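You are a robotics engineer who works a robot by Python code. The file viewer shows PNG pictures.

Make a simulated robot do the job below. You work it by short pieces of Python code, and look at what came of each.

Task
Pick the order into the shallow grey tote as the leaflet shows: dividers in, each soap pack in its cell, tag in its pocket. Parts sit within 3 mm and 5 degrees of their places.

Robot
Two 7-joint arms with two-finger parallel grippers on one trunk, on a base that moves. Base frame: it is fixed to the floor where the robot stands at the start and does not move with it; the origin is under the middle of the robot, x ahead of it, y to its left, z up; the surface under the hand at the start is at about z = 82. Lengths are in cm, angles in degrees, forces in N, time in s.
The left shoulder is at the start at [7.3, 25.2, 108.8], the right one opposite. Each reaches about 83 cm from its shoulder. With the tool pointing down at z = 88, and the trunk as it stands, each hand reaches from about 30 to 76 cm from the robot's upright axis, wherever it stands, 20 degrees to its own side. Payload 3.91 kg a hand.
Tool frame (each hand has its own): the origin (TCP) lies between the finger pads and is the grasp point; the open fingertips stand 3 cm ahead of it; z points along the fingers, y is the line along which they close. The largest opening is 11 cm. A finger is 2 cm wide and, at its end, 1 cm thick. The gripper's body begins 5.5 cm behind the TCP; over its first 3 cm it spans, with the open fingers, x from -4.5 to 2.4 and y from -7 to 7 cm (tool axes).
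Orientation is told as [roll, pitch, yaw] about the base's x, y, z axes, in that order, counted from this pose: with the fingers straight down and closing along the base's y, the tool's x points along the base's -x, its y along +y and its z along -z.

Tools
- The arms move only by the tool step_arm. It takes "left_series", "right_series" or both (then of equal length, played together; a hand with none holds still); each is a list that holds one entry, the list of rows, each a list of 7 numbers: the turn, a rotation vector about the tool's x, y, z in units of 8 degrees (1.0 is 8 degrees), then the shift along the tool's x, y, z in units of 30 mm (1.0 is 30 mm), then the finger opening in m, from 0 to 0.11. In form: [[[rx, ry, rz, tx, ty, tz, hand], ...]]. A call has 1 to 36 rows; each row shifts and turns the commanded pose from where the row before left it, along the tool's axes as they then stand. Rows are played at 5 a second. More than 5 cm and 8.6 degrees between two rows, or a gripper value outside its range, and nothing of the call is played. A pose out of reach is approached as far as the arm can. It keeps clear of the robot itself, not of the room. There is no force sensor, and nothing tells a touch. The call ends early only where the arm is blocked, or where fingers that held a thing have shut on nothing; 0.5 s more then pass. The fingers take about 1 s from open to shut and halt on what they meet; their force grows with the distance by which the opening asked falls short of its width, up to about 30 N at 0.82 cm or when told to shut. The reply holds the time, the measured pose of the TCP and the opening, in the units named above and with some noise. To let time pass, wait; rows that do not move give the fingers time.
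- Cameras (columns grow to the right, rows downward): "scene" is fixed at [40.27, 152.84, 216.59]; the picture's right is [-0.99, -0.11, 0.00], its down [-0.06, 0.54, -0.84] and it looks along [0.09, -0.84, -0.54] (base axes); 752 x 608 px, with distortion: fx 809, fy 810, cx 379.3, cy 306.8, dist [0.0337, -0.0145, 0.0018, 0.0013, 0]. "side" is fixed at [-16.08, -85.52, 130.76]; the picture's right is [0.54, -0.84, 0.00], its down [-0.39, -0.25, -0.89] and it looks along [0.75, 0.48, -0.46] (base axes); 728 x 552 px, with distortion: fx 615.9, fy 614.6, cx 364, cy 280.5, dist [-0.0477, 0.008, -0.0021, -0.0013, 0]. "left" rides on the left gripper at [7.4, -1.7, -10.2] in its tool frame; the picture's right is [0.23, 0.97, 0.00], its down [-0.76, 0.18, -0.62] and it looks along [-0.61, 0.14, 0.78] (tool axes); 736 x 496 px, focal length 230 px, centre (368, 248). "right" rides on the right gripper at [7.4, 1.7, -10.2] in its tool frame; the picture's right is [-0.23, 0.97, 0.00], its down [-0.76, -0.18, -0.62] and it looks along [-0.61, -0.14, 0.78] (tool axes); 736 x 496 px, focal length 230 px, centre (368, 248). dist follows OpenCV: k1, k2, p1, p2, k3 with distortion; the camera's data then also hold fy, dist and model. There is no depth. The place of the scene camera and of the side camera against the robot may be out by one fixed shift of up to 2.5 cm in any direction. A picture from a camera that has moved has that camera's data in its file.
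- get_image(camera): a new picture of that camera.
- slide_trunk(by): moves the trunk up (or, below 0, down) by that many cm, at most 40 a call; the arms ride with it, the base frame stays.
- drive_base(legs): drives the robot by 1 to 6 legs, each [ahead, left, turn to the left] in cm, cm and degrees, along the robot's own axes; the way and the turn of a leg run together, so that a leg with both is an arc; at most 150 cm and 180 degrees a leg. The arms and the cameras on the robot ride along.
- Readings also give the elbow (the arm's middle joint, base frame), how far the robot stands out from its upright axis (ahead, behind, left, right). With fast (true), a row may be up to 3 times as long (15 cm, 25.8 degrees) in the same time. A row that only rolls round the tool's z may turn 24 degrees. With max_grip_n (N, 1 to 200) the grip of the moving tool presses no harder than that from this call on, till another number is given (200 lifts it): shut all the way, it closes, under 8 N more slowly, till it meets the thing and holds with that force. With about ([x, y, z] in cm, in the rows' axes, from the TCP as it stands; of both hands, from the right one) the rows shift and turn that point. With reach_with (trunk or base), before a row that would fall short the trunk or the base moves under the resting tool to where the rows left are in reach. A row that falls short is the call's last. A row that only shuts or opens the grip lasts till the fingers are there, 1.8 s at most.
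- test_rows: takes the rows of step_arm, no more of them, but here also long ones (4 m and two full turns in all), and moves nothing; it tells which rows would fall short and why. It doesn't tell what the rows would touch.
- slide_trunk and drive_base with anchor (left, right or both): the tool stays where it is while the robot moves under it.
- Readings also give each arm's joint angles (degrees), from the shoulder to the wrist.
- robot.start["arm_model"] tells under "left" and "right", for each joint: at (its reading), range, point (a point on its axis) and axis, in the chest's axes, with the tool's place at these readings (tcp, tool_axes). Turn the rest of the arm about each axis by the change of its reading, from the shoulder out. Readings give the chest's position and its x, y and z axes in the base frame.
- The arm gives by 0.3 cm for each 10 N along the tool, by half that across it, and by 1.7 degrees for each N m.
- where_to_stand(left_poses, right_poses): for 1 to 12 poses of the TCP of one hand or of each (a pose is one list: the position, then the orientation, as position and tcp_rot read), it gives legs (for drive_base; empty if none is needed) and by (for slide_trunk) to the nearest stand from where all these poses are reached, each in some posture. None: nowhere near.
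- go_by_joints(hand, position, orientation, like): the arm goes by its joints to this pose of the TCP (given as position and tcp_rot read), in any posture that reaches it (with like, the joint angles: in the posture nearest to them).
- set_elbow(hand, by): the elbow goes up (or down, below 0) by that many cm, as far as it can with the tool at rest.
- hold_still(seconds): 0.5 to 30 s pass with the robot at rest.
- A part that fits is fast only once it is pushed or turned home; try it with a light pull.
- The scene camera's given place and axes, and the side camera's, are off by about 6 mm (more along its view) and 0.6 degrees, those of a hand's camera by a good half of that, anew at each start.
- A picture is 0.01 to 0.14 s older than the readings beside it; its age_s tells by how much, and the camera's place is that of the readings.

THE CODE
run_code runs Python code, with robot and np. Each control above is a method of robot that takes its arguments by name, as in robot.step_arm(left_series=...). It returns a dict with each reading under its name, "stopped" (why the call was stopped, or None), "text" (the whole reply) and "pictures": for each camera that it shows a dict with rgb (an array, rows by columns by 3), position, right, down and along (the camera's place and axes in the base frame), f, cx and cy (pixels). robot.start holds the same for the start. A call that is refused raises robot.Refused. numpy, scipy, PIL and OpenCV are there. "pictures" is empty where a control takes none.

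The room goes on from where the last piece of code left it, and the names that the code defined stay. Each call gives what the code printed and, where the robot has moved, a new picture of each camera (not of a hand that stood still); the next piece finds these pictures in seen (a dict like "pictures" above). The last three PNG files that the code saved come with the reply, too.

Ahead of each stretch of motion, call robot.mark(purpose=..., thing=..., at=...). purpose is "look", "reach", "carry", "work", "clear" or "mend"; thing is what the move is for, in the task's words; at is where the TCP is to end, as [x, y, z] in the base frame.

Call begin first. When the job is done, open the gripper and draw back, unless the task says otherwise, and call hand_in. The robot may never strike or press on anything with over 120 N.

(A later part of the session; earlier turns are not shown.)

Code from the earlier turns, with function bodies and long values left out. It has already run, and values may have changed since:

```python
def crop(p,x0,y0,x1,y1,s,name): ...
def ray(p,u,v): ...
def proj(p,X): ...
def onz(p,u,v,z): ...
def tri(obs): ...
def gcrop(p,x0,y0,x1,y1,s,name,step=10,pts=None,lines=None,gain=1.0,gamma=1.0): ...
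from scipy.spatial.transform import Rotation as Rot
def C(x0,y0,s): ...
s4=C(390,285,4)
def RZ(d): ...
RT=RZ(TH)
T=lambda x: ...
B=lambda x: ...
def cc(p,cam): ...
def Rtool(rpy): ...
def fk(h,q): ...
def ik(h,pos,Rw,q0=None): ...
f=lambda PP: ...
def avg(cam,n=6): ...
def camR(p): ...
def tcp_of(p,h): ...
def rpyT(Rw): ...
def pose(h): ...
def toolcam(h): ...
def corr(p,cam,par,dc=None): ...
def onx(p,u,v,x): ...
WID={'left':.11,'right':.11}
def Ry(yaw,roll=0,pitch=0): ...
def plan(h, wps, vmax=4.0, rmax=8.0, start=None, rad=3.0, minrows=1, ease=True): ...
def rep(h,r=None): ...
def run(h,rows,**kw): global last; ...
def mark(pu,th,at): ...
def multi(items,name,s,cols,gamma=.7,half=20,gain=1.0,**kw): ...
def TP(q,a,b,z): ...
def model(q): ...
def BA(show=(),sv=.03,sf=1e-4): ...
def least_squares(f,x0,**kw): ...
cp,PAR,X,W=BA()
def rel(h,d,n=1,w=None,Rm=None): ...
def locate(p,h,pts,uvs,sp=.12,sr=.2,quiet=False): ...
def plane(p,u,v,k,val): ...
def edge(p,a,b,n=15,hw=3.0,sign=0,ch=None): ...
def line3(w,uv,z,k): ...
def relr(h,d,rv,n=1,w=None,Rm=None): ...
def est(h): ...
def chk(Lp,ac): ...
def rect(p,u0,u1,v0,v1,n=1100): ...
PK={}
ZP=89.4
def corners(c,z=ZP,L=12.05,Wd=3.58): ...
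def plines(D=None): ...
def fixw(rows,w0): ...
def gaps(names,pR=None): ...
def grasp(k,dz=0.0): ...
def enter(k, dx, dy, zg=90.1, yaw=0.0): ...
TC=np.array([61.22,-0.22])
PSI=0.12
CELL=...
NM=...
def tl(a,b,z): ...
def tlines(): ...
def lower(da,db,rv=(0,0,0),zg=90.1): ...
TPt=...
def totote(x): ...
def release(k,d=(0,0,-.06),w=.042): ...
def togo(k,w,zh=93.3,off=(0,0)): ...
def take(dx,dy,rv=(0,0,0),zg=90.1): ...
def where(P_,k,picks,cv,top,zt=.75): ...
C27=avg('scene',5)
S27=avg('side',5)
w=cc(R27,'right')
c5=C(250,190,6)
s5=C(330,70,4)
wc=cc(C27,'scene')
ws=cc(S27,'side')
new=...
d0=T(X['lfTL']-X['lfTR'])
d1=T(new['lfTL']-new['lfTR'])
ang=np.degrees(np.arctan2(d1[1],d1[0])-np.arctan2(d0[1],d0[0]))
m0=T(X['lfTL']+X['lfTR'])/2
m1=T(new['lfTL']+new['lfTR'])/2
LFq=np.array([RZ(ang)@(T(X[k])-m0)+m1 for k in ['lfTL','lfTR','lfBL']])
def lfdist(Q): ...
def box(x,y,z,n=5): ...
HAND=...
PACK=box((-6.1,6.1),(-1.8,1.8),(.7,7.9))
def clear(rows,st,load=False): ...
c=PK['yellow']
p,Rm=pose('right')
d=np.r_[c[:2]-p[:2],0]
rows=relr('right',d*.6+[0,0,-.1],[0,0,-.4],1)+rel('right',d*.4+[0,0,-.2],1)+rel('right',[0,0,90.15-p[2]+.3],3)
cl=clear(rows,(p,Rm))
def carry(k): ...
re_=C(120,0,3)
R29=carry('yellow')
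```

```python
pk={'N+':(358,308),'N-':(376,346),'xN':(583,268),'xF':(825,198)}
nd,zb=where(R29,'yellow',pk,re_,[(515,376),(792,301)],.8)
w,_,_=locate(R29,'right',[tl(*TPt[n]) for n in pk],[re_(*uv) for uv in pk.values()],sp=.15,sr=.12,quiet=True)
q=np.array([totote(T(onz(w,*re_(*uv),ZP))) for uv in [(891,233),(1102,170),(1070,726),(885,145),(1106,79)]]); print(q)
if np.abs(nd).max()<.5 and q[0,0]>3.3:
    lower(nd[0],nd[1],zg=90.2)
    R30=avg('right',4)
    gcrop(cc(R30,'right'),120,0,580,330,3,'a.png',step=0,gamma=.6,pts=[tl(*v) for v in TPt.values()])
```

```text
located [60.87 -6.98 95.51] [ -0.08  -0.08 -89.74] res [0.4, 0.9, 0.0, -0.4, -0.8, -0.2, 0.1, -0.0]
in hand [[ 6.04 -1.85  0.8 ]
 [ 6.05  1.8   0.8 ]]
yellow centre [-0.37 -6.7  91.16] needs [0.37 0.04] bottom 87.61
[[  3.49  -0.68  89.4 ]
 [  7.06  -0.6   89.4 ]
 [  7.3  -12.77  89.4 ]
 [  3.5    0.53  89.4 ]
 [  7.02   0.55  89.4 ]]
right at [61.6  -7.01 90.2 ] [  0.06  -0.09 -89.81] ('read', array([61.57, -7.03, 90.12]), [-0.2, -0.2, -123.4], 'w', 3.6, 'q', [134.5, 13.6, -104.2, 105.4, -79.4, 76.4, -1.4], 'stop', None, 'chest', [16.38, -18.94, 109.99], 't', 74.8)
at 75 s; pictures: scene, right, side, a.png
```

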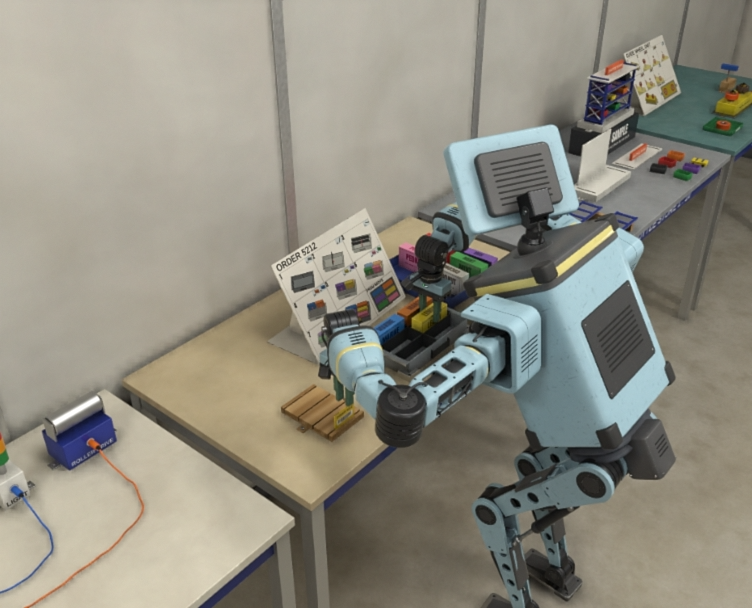

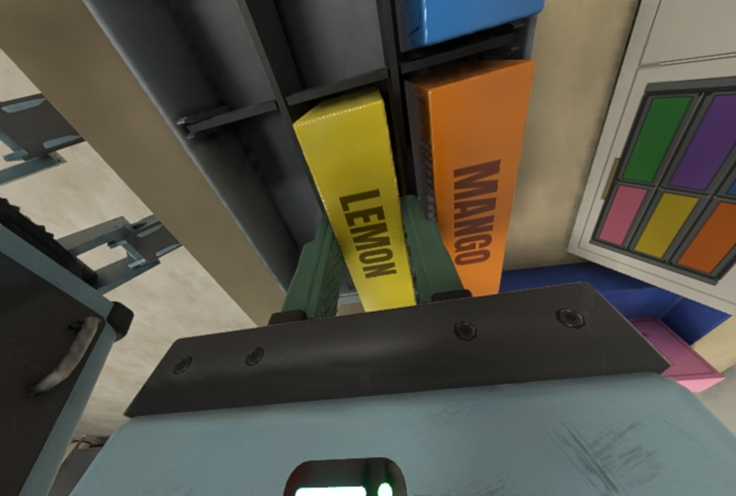

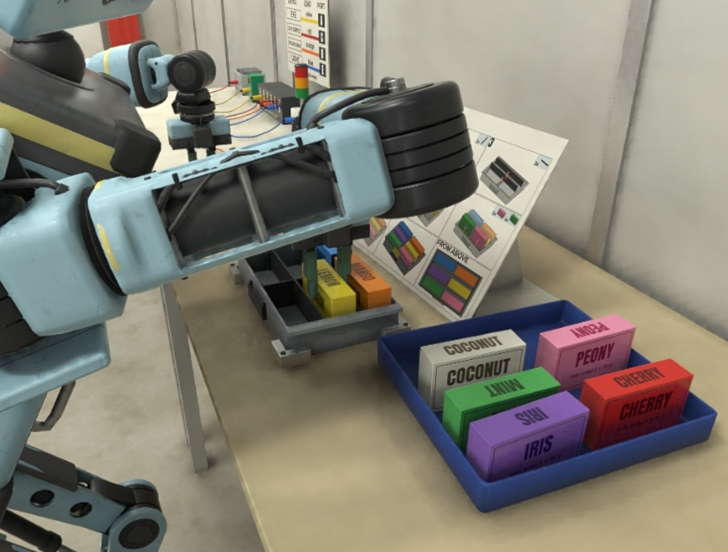

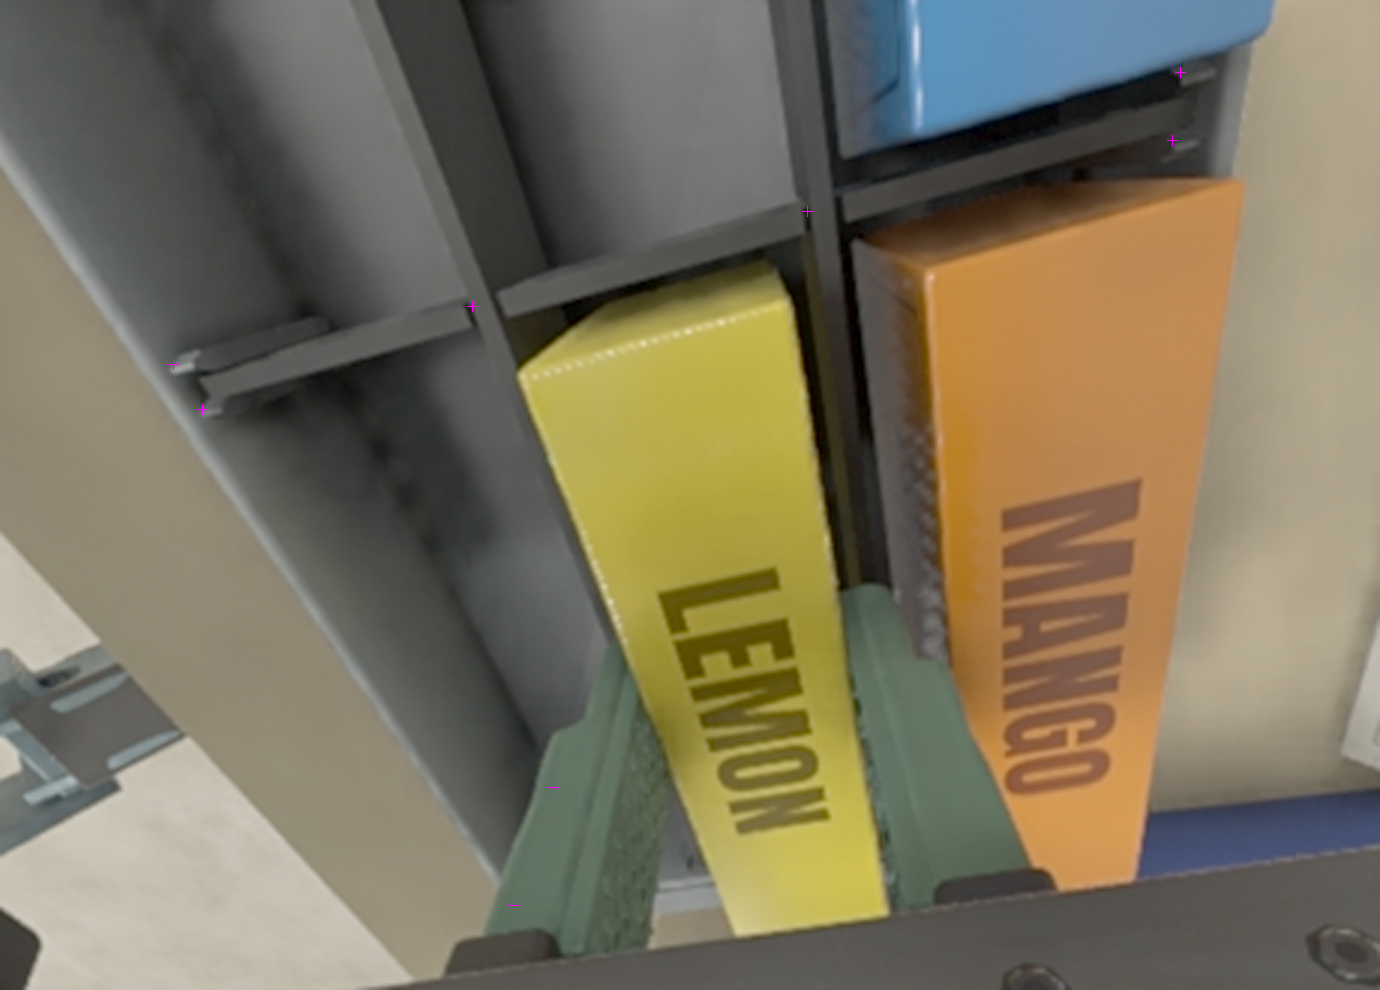

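```python
def togo(k,w,zh=93.2,off=(0,0)):
    p,Rm=est('right'); c=PK[k]+np.r_[off,0]; w0=WID['right']
    mark('reach',NM[k],[c[0],c[1],90.1])
    up=rel('right',[0,0,.7],1,w0,Rm)+rel('right',[0,0,2.3],2,w0,Rm); p1=p+[0,0,3.0]
    via=[([70,-17,96],Ry(-90+(c[2]+90)*.55),(w0+w)/2)] if c[0]>80 else []
    rows=up+fixw(plan('right',[([p[0],p[1],96],Rm,w0)]+via+[([c[0],c[1],96],Ry(c[2]),w),([c[0],c[1],zh],Ry(c[2]),w)],rad=2.2,start=(p1,Rm)),w0)
    tt=robot.test_rows(right_series=[rows]); cl=clear(rows,(p,Rm)); print(len(rows),tt['text'],'leaflet',cl)
    if 'every row' in tt['text'] and cl>2:
        run('right',rows); P_=avg('right',4)
        near={n:v for n,v in PK.items() if v[0]>c[0]-8}
        gcrop(cc(P_,'right'),220,30,560,320,4,'a.png',step=0,gamma=.8,lines=plines(near)); return P_
pk={'N+':(182,369),'N-':(211,413),'xN':(487,308),'xF':(822,211),'F+':(1197,75),'F-':(1183,150)}
nd,zb=where(R30,'yellow',pk,re_,[(515,376),(792,301)],.75)
w,_,_=locate(R30,'right',[tl(*TPt[n]) for n in pk],[re_(*uv) for uv in pk.values()],sp=.15,sr=.12,quiet=True)
print(np.array([totote(T(onz(w,*re_(*uv),ZP))) for uv in [(925,270),(1246,179),(914,143),(1272,35)]]))
if np.abs(nd).max()<.2 and zb<82.45:
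    release('yellow',(nd[0]*.7,nd[1]*.7,-.03),.0425)
    R31=togo('purple',.0425,off=(0,-.17)); gaps(['green','purple'])
```

```text
located [61.41 -6.93 90.14] [  0.19  -0.1  -89.78] res [0.3, -0.5, 0.3, -0.3, -1.0, 0.3, -0.5, 1.1, -0.3, 0.4, 1.5, -2.2]
in hand [[ 6.05 -1.83  0.75]
 [ 6.06  1.8   0.75]]
yellow centre [ 0.19 -6.64 85.84] needs [-0.19 -0.02] bottom 82.29
[[ 3.56 -0.69 89.4 ]
 [ 7.1  -0.64 89.4 ]
 [ 3.52  0.49 89.4 ]
 [ 7.1   0.52 89.4 ]]
right at [61.46 -7.09 90.23] [ -0.02  -0.03 -89.68] ('read', array([61.45, -6.98, 90.17]), [-0.1, -0.1, -123.4], 'w', 4.25, 'q', [134.5, 13.9, -104.3, 106.0, -79.6, 76.2, -0.9], 'stop', None, 'chest', [16.38, -18.92, 109.99], 't', 75.4)
18 every row is in reach leaflet 13.33
right at [ 69.51 -43.5   93.06] [ 0.12 -0.11  1.32] ('read', array([ 69.41, -43.36,  93.12]), [0.1, -0.1, -32.2], 'w', 4.25, 'q', [134.6, 63.0, -101.7, 101.7, -83.8, 89.2, -143.2], 'stop', None, 'chest', [16.63, -18.88, 109.45], 't', 79.4)
green L [7.01, 7.15] R [3.42, 3.57] xc -0.32
purple L [2.07, 2.06] R [-1.51, -1.52] xc -0.02
at 79 s; pictures: scene, right, side, a.png
```

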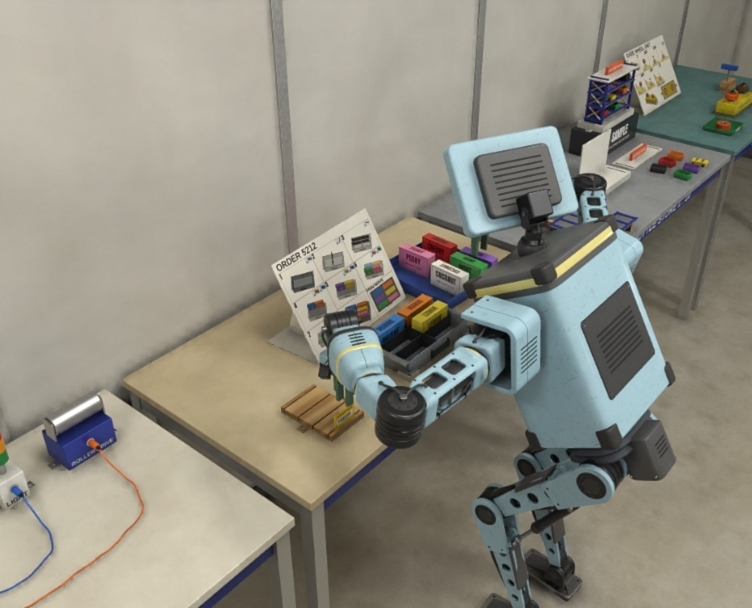

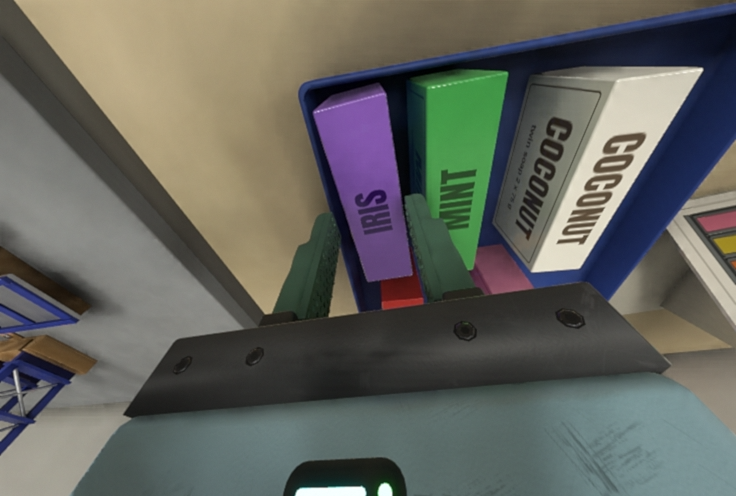

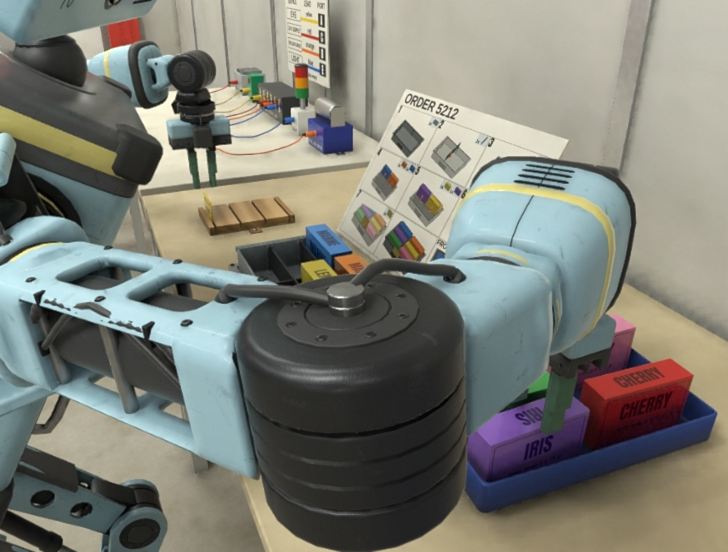

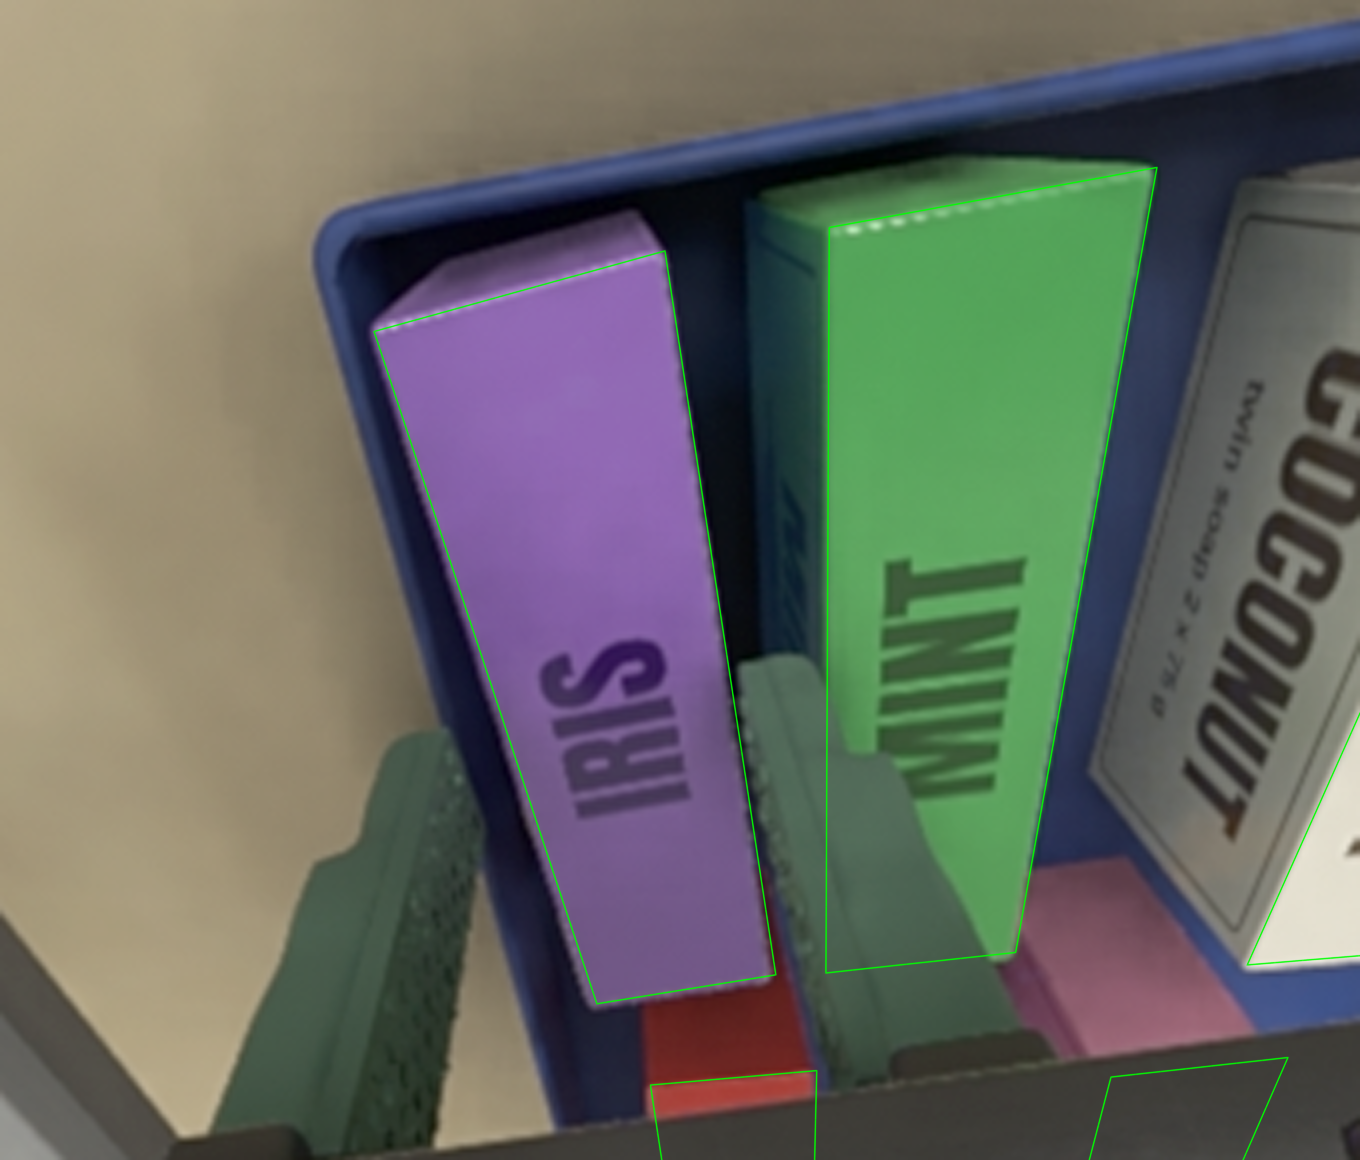

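```python
rf=C(220,30,4)
x,e=tri([(cc(R31,'right'),*rf(328,230)),(W['side'],*s4(378,795))]); print('tray rim',T(x),e)
if x[2]<86.6:
    ok=enter('purple',-.7,.03,90.15)
    R32=avg('right',3)
```

```text
tray rim [ 62.52 -46.17  85.85] [0.030161254824284063, 0.030161254824267677]
right at [ 68.67 -43.24  91.85] [ 0.2  -0.16  1.27] ('read', array([ 68.58, -43.3 ,  91.86]), [0.1, -0.2, -32.3], 'w', 4.25, 'q', [133.4, 63.9, -102.0, 103.7, -84.9, 87.9, -142.1], 'stop', None, 'chest', [16.63, -18.88, 109.45], 't', 80.3)
right at [ 68.69 -43.27  90.3 ] [ 0.14 -0.18  1.25] ('read', array([ 68.7 , -43.17,  90.28]), [0.1, -0.3, -32.3], 'w', 3.55, 'q', [131.6, 64.0, -102.4, 104.1, -86.2, 86.0, -141.7], 'stop', None, 'chest', [16.63, -18.87, 109.45], 't', 81.9)
at 82 s; pictures: scene, right, side
```

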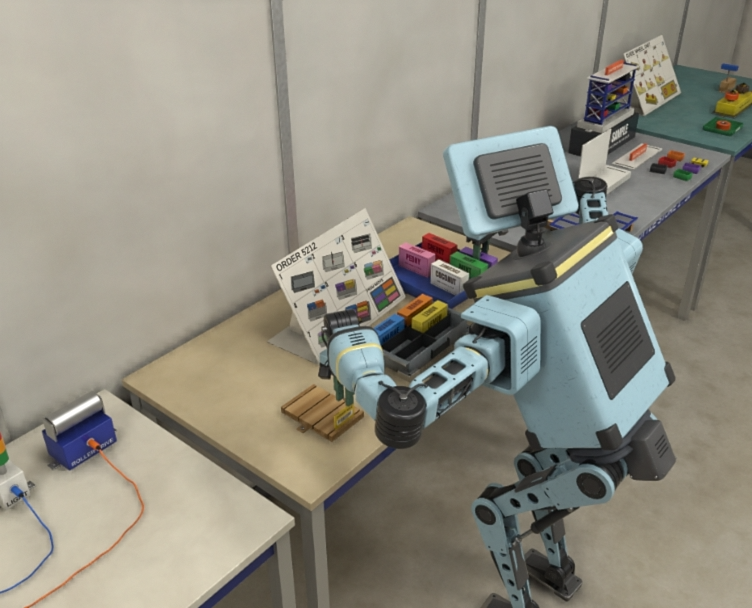

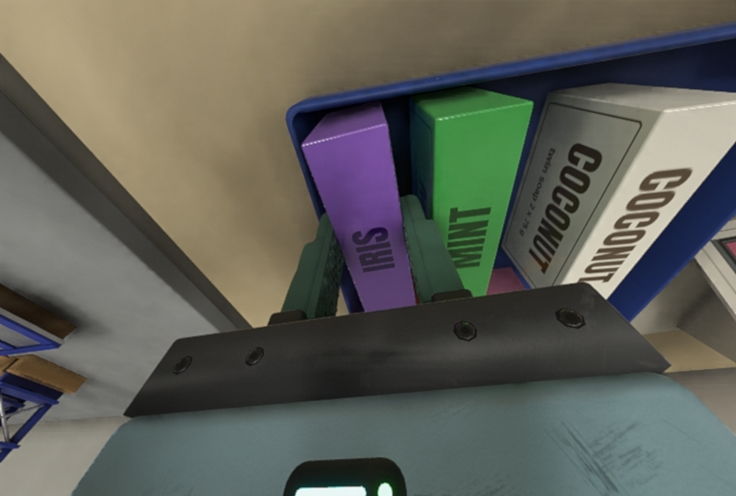

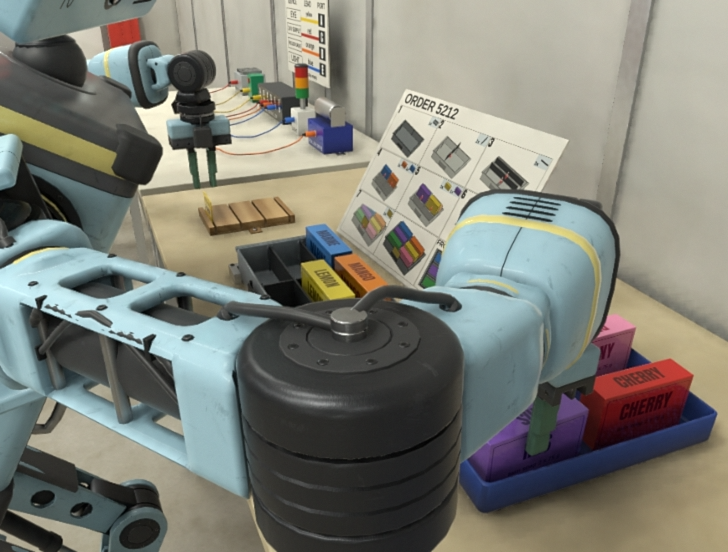

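```python
def carry(k,ob=0.):
    p,Rm=est('right'); t=TC+CELL[k]+[.1,ob]; y0=rpyT(RT@Rm)[2]
    mark('carry',NM[k],[*t,90.1])
    wp=[([p[0],p[1],100.8],Ry(y0),0)]
    if p[0]>80: wp+=[([68,-21,101],Ry(y0+(-90-y0)*.53),0)]
    wp+=[([t[0],t[1]-.05,100.8],Ry(-90+PSI),0),([t[0],t[1]-.05,95.7],Ry(-90+PSI),0)]
    rows=plan('right',wp,rad=1.8,start=(p,Rm)); tt=robot.test_rows(right_series=[rows]); cl=clear(rows,(p,Rm),True); print(len(rows),tt['text'],'leaflet',cl)
    if 'every row' in tt['text'] and cl>1.2:
        run('right',rows); PK.pop(k); P_=avg('right',5)
        gcrop(cc(P_,'right'),120,0,580,330,3,'a.png',step=0,gamma=.6,pts=[tl(*v) for v in TPt.values()]); return P_
R33=carry('purple',.83)
```

```text
19 every row is in reach leaflet 12.49
right at [61.3   7.26 95.53] [ -0.35   0.03 -89.83] ('read', array([61.11,  7.21, 95.5 ]), [-0.3, 0.0, -123.3], 'w', 3.56, 'q', [136.6, -9.8, -97.3, 79.5, -72.3, 83.4, -3.0], 'stop', None, 'chest', [16.48, -18.9, 109.72], 't', 86.6)
at 87 s; pictures: scene, right, side, a.png
```

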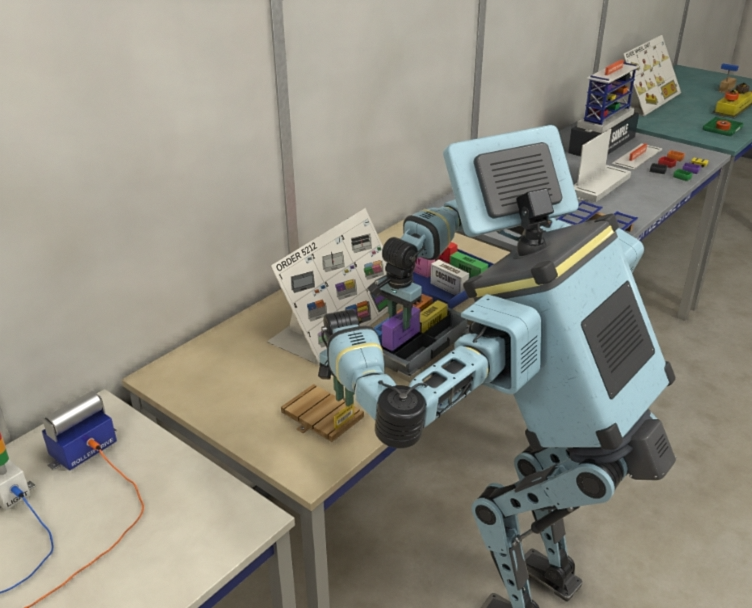

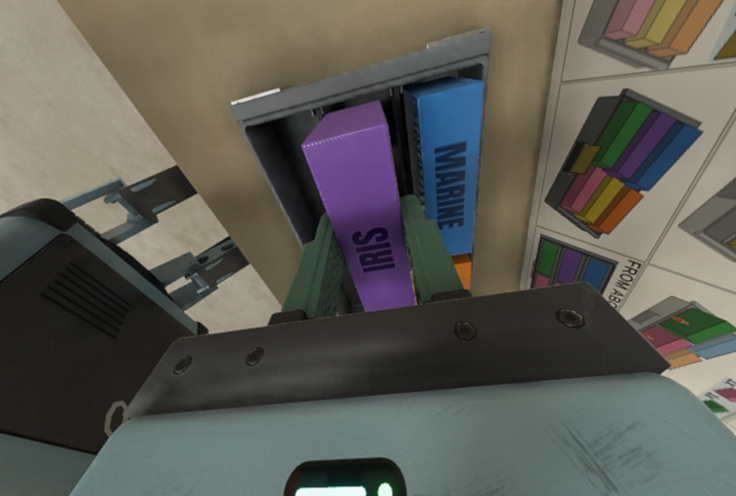

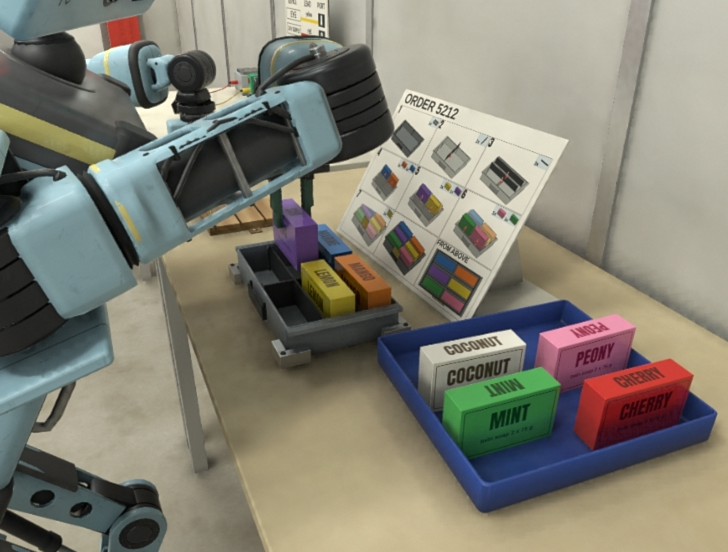

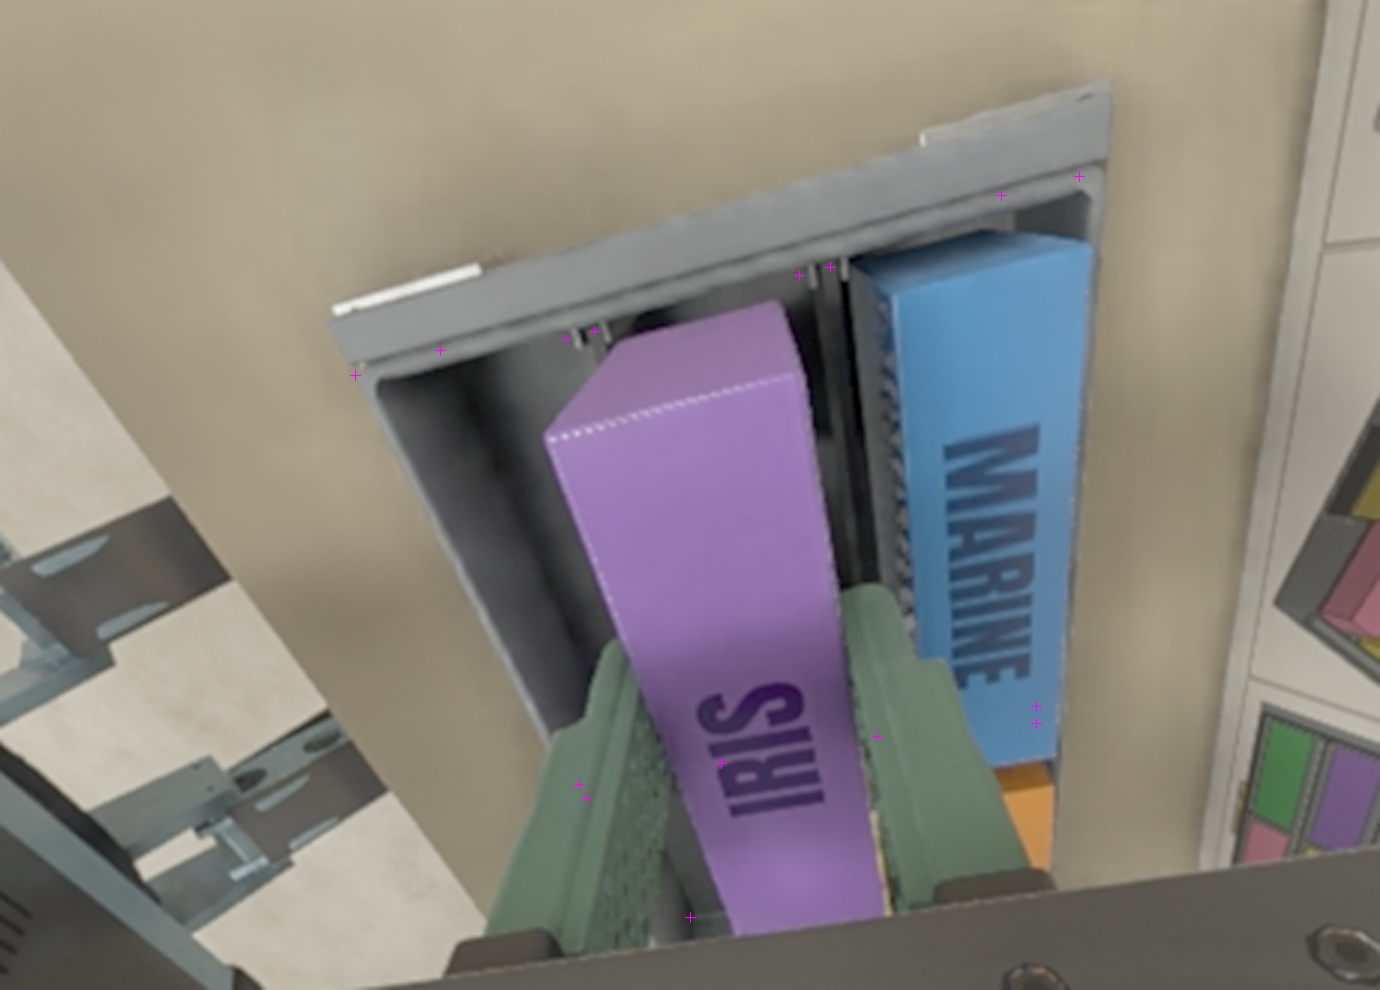

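```python
pk={'Ln1':(577,338),'Ln2':(606,331),'Lf1':(813,276),'Lf2':(845,268),'rNL':(368,373),'rFL':(1094,178)}
nd,zb=where(R33,'purple',pk,re_,[(544,438),(802,371)],.8)
w,_,_=locate(R33,'right',[tl(*TPt[n]) for n in pk],[re_(*uv) for uv in pk.values()],sp=.15,sr=.12,quiet=True)
q=np.array([totote(T(onz(w,*re_(*uv),ZP))) for uv in [(891,294),(1091,241),(1054,759)]]); print(q)
if np.abs(nd).max()<.5 and q[0,0]>3.3:
    lower(nd[0]-.08,nd[1],(.2,0,0),zg=90.2)
    R34=avg('right',4)
    gcrop(cc(R34,'right'),120,0,580,330,3,'a.png',step=0,gamma=.6,pts=[tl(*v) for v in TPt.values()])
```

```text
located [61.05  7.33 95.53] [ -0.44   0.05 -89.67] res [0.4, 0.1, 0.3, -0.1, -0.2, -0.0, -0.4, -0.2, -0.2, 0.5, 0.0, -0.2]
in hand [[ 5.25 -1.78  0.8 ]
 [ 5.27  1.79  0.8 ]]
purple centre [-0.18  6.83 91.18] needs [ 0.18 -0.17] bottom 87.63
[[ 3.57 12.73 89.4 ]
 [ 7.12 12.75 89.4 ]
 [ 7.1   0.46 89.4 ]]
right at [61.58  6.9  90.25] [ -0.15  -0.28 -89.7 ] ('read', array([61.49,  7.02, 90.31]), [-0.4, -0.3, -123.2], 'w', 3.56, 'q', [132.0, -10.0, -101.4, 80.5, -76.3, 79.2, -2.2], 'stop', None, 'chest', [16.46, -18.89, 109.73], 't', 88.1)
at 88 s; pictures: scene, right, side, a.png
```

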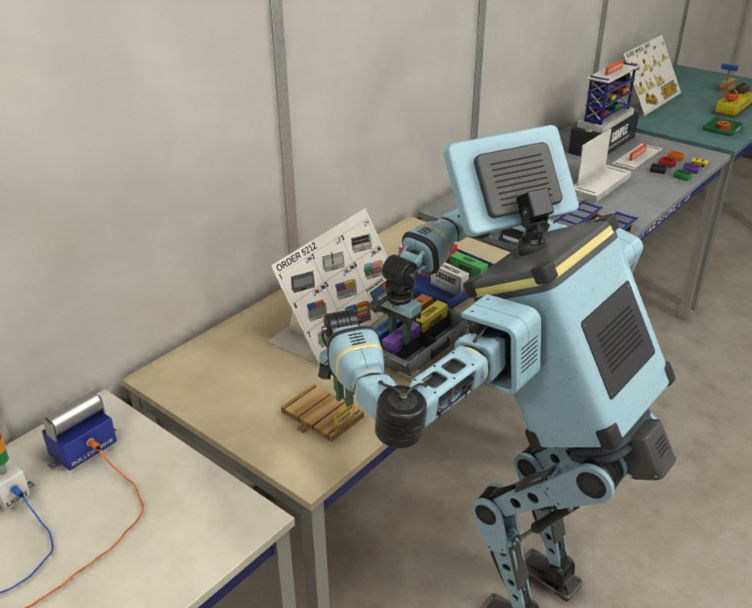

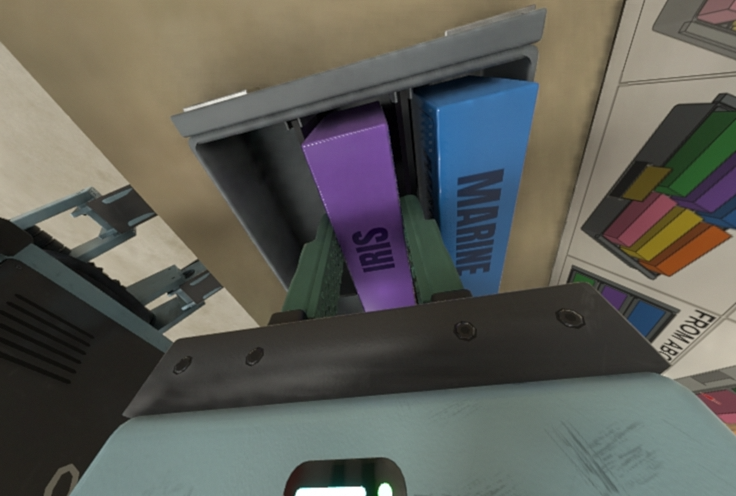

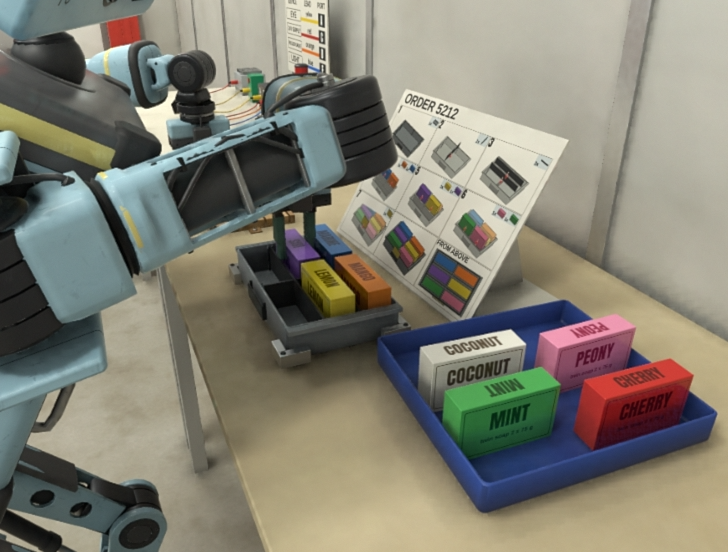

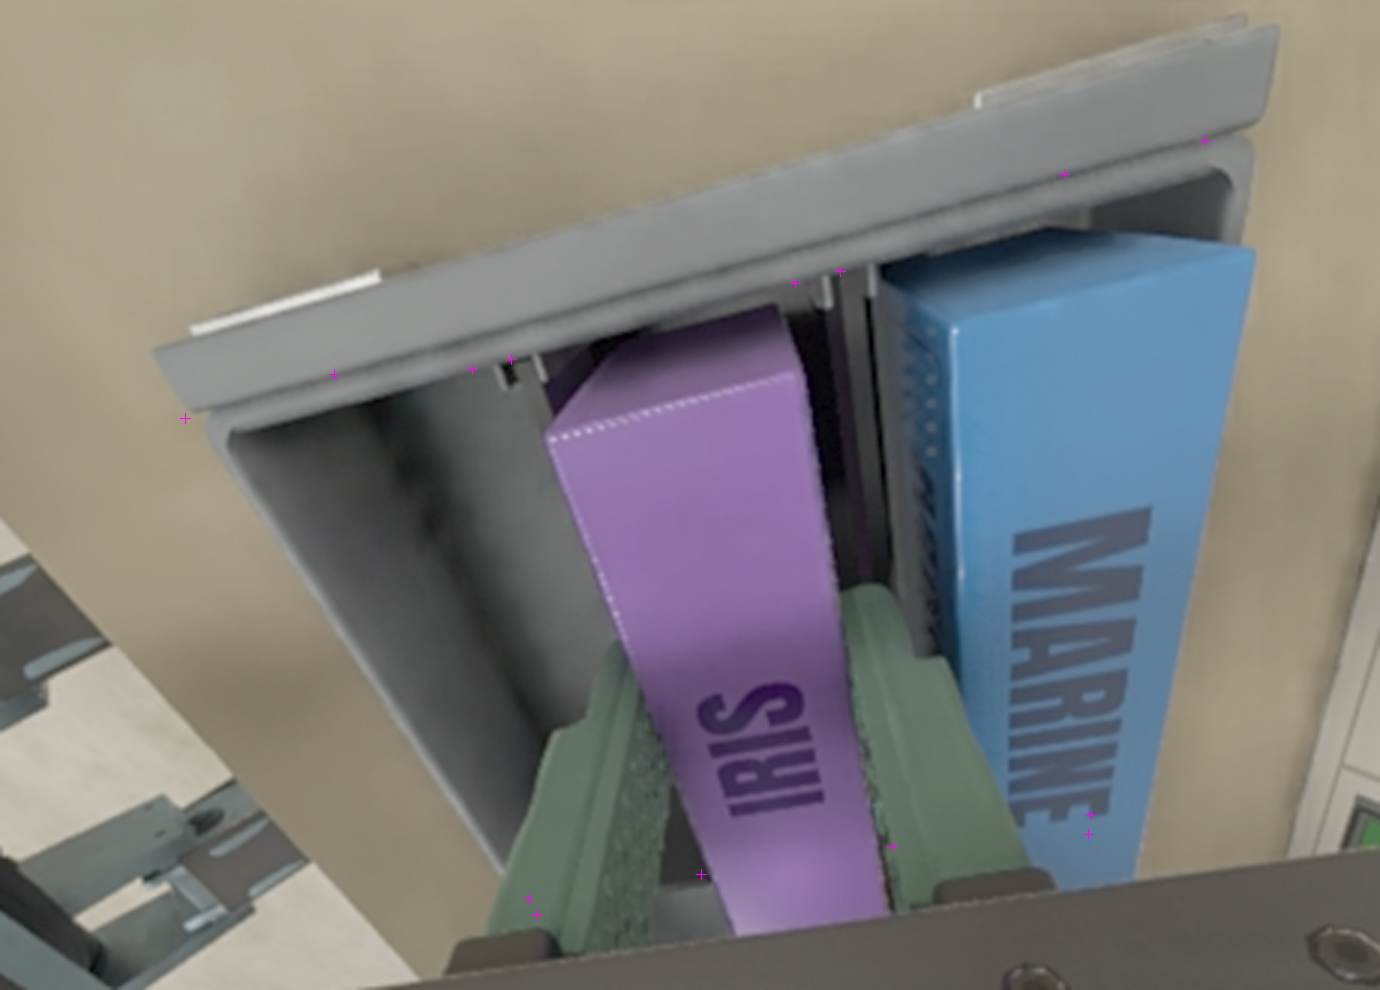

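```python
pk={'Ln1':(502,377),'Ln2':(539,368),'Lf1':(826,292),'Lf2':(872,281),'rNL':(220,426),'rFL':(1236,155)}
nd,zb=where(R34,'purple',pk,re_,[(544,438),(802,371)],.8)
PK['pink']=np.array([86.14,-32.81,-1.0])
if np.abs(nd).max()<.2 and zb<82.45:
    release('purple',(nd[0]*.7,(nd[1]+.05)*.7,-.04),.0425)
    R35=togo('pink',.05); gaps(['pink','red'])
```

```text
located [61.16  7.13 90.27] [ -0.27  -0.25 -89.64] res [0.4, 0.2, 1.0, -0.1, 0.1, 0.4, -0.4, 0.2, -0.8, -0.1, -0.2, -0.6]
in hand [[ 5.25 -1.78  0.8 ]
 [ 5.27  1.79  0.8 ]]
purple centre [-0.06  6.61 85.92] needs [0.06 0.05] bottom 82.37
right at [61.42  7.   90.12] [ -0.27   0.35 -89.73] ('read', array([61.34,  7.05, 90.11]), [-0.3, 0.2, -123.3], 'w', 4.24, 'q', [131.8, -9.8, -101.3, 80.8, -76.4, 78.8, -2.0], 'stop', None, 'chest', [16.48, -18.92, 109.72], 't', 88.9)
19 every row is in reach leaflet 5.28
right at [ 86.15 -32.7   93.5 ] [-0.18  0.28 -1.19] ('read', array([ 86.14, -32.78,  93.54]), [-0.2, 0.1, -34.8], 'w', 5.01, 'q', [126.4, 25.1, -95.6, 50.7, -84.1, 91.1, -153.3], 'stop', None, 'chest', [16.37, -18.86, 109.83], 't', 93.2)
pink L [1.69, 1.69] R [-1.89, -1.89] xc -0.01
red L [-8.46, -8.37] R [-12.05, -11.95] xc 1.46
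at 93 s; pictures: scene, right, side, a.png
```

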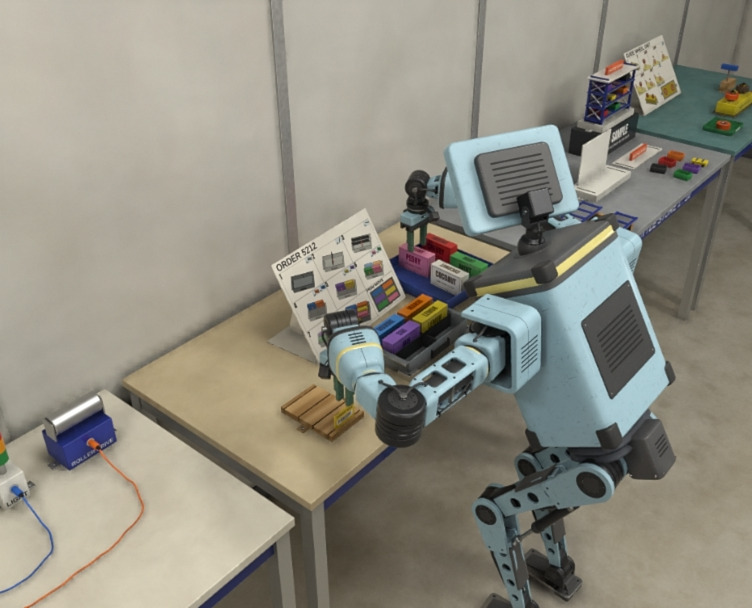

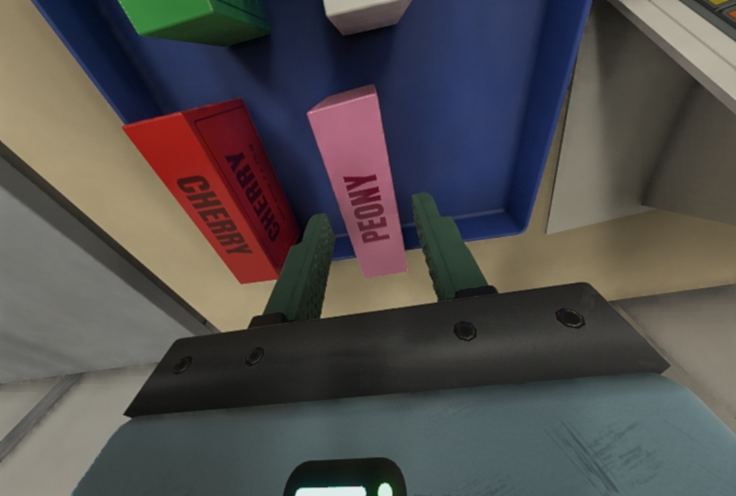

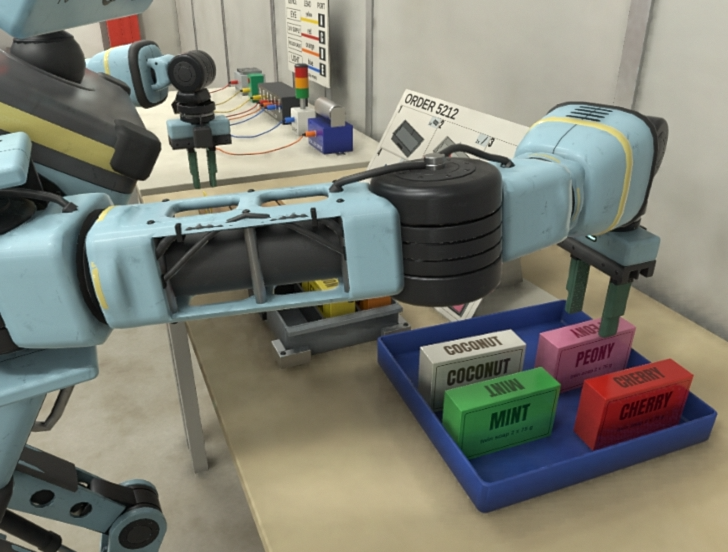

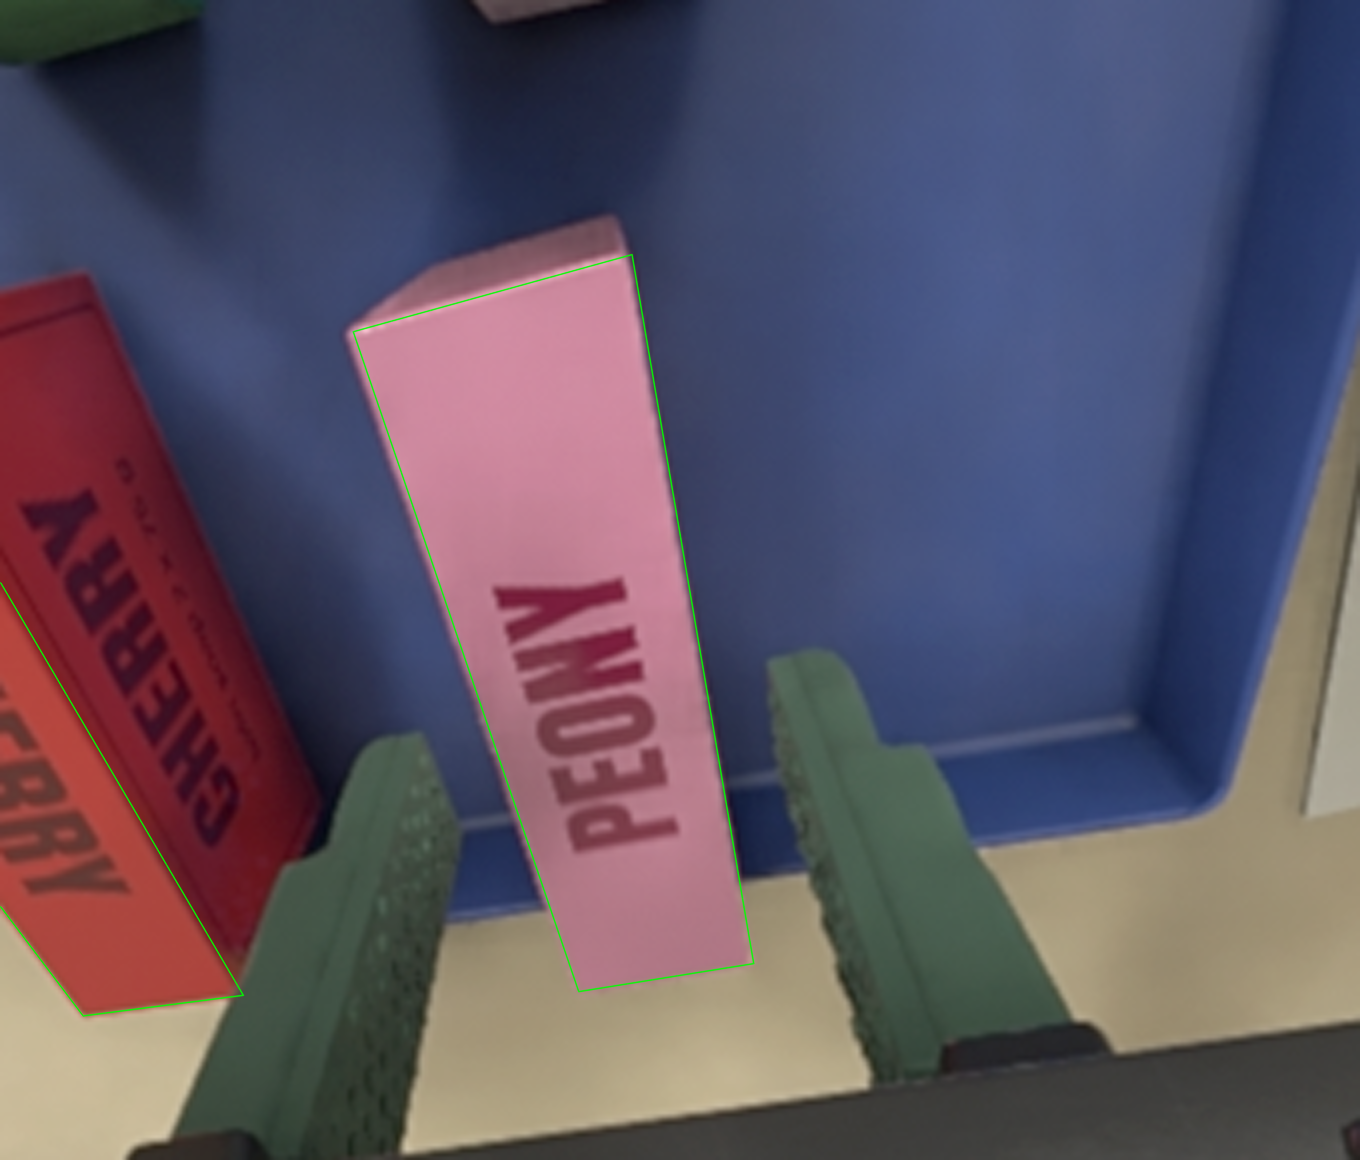

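```python
if take(0,-.14,(.1,-.15,0),zg=90.3):
    g=est('right')[0]
    R36=carry('pink')
```

```text
right at [ 86.1  -32.87  90.19] [ 0.09 -0.18 -0.95] ('read', array([ 86.1 , -32.77,  90.11]), [0.0, -0.3, -34.5], 'w', 3.55, 'q', [123.4, 26.0, -96.0, 52.2, -85.2, 87.7, -153.0], 'stop', None, 'chest', [16.37, -18.86, 109.82], 't', 95.6)
17 every row is in reach leaflet 8.6
right at [56.31 -6.9  95.73] [ -0.03  -0.22 -90.09] ('read', array([56.15, -6.78, 95.71]), [0.0, -0.3, -123.5], 'w', 3.54, 'q', [142.9, 14.2, -100.7, 114.5, -71.9, 77.2, 6.3], 'stop', None, 'chest', [16.39, -18.82, 109.74], 't', 99.5)
at 99 s; pictures: scene, right, side, a.png
```

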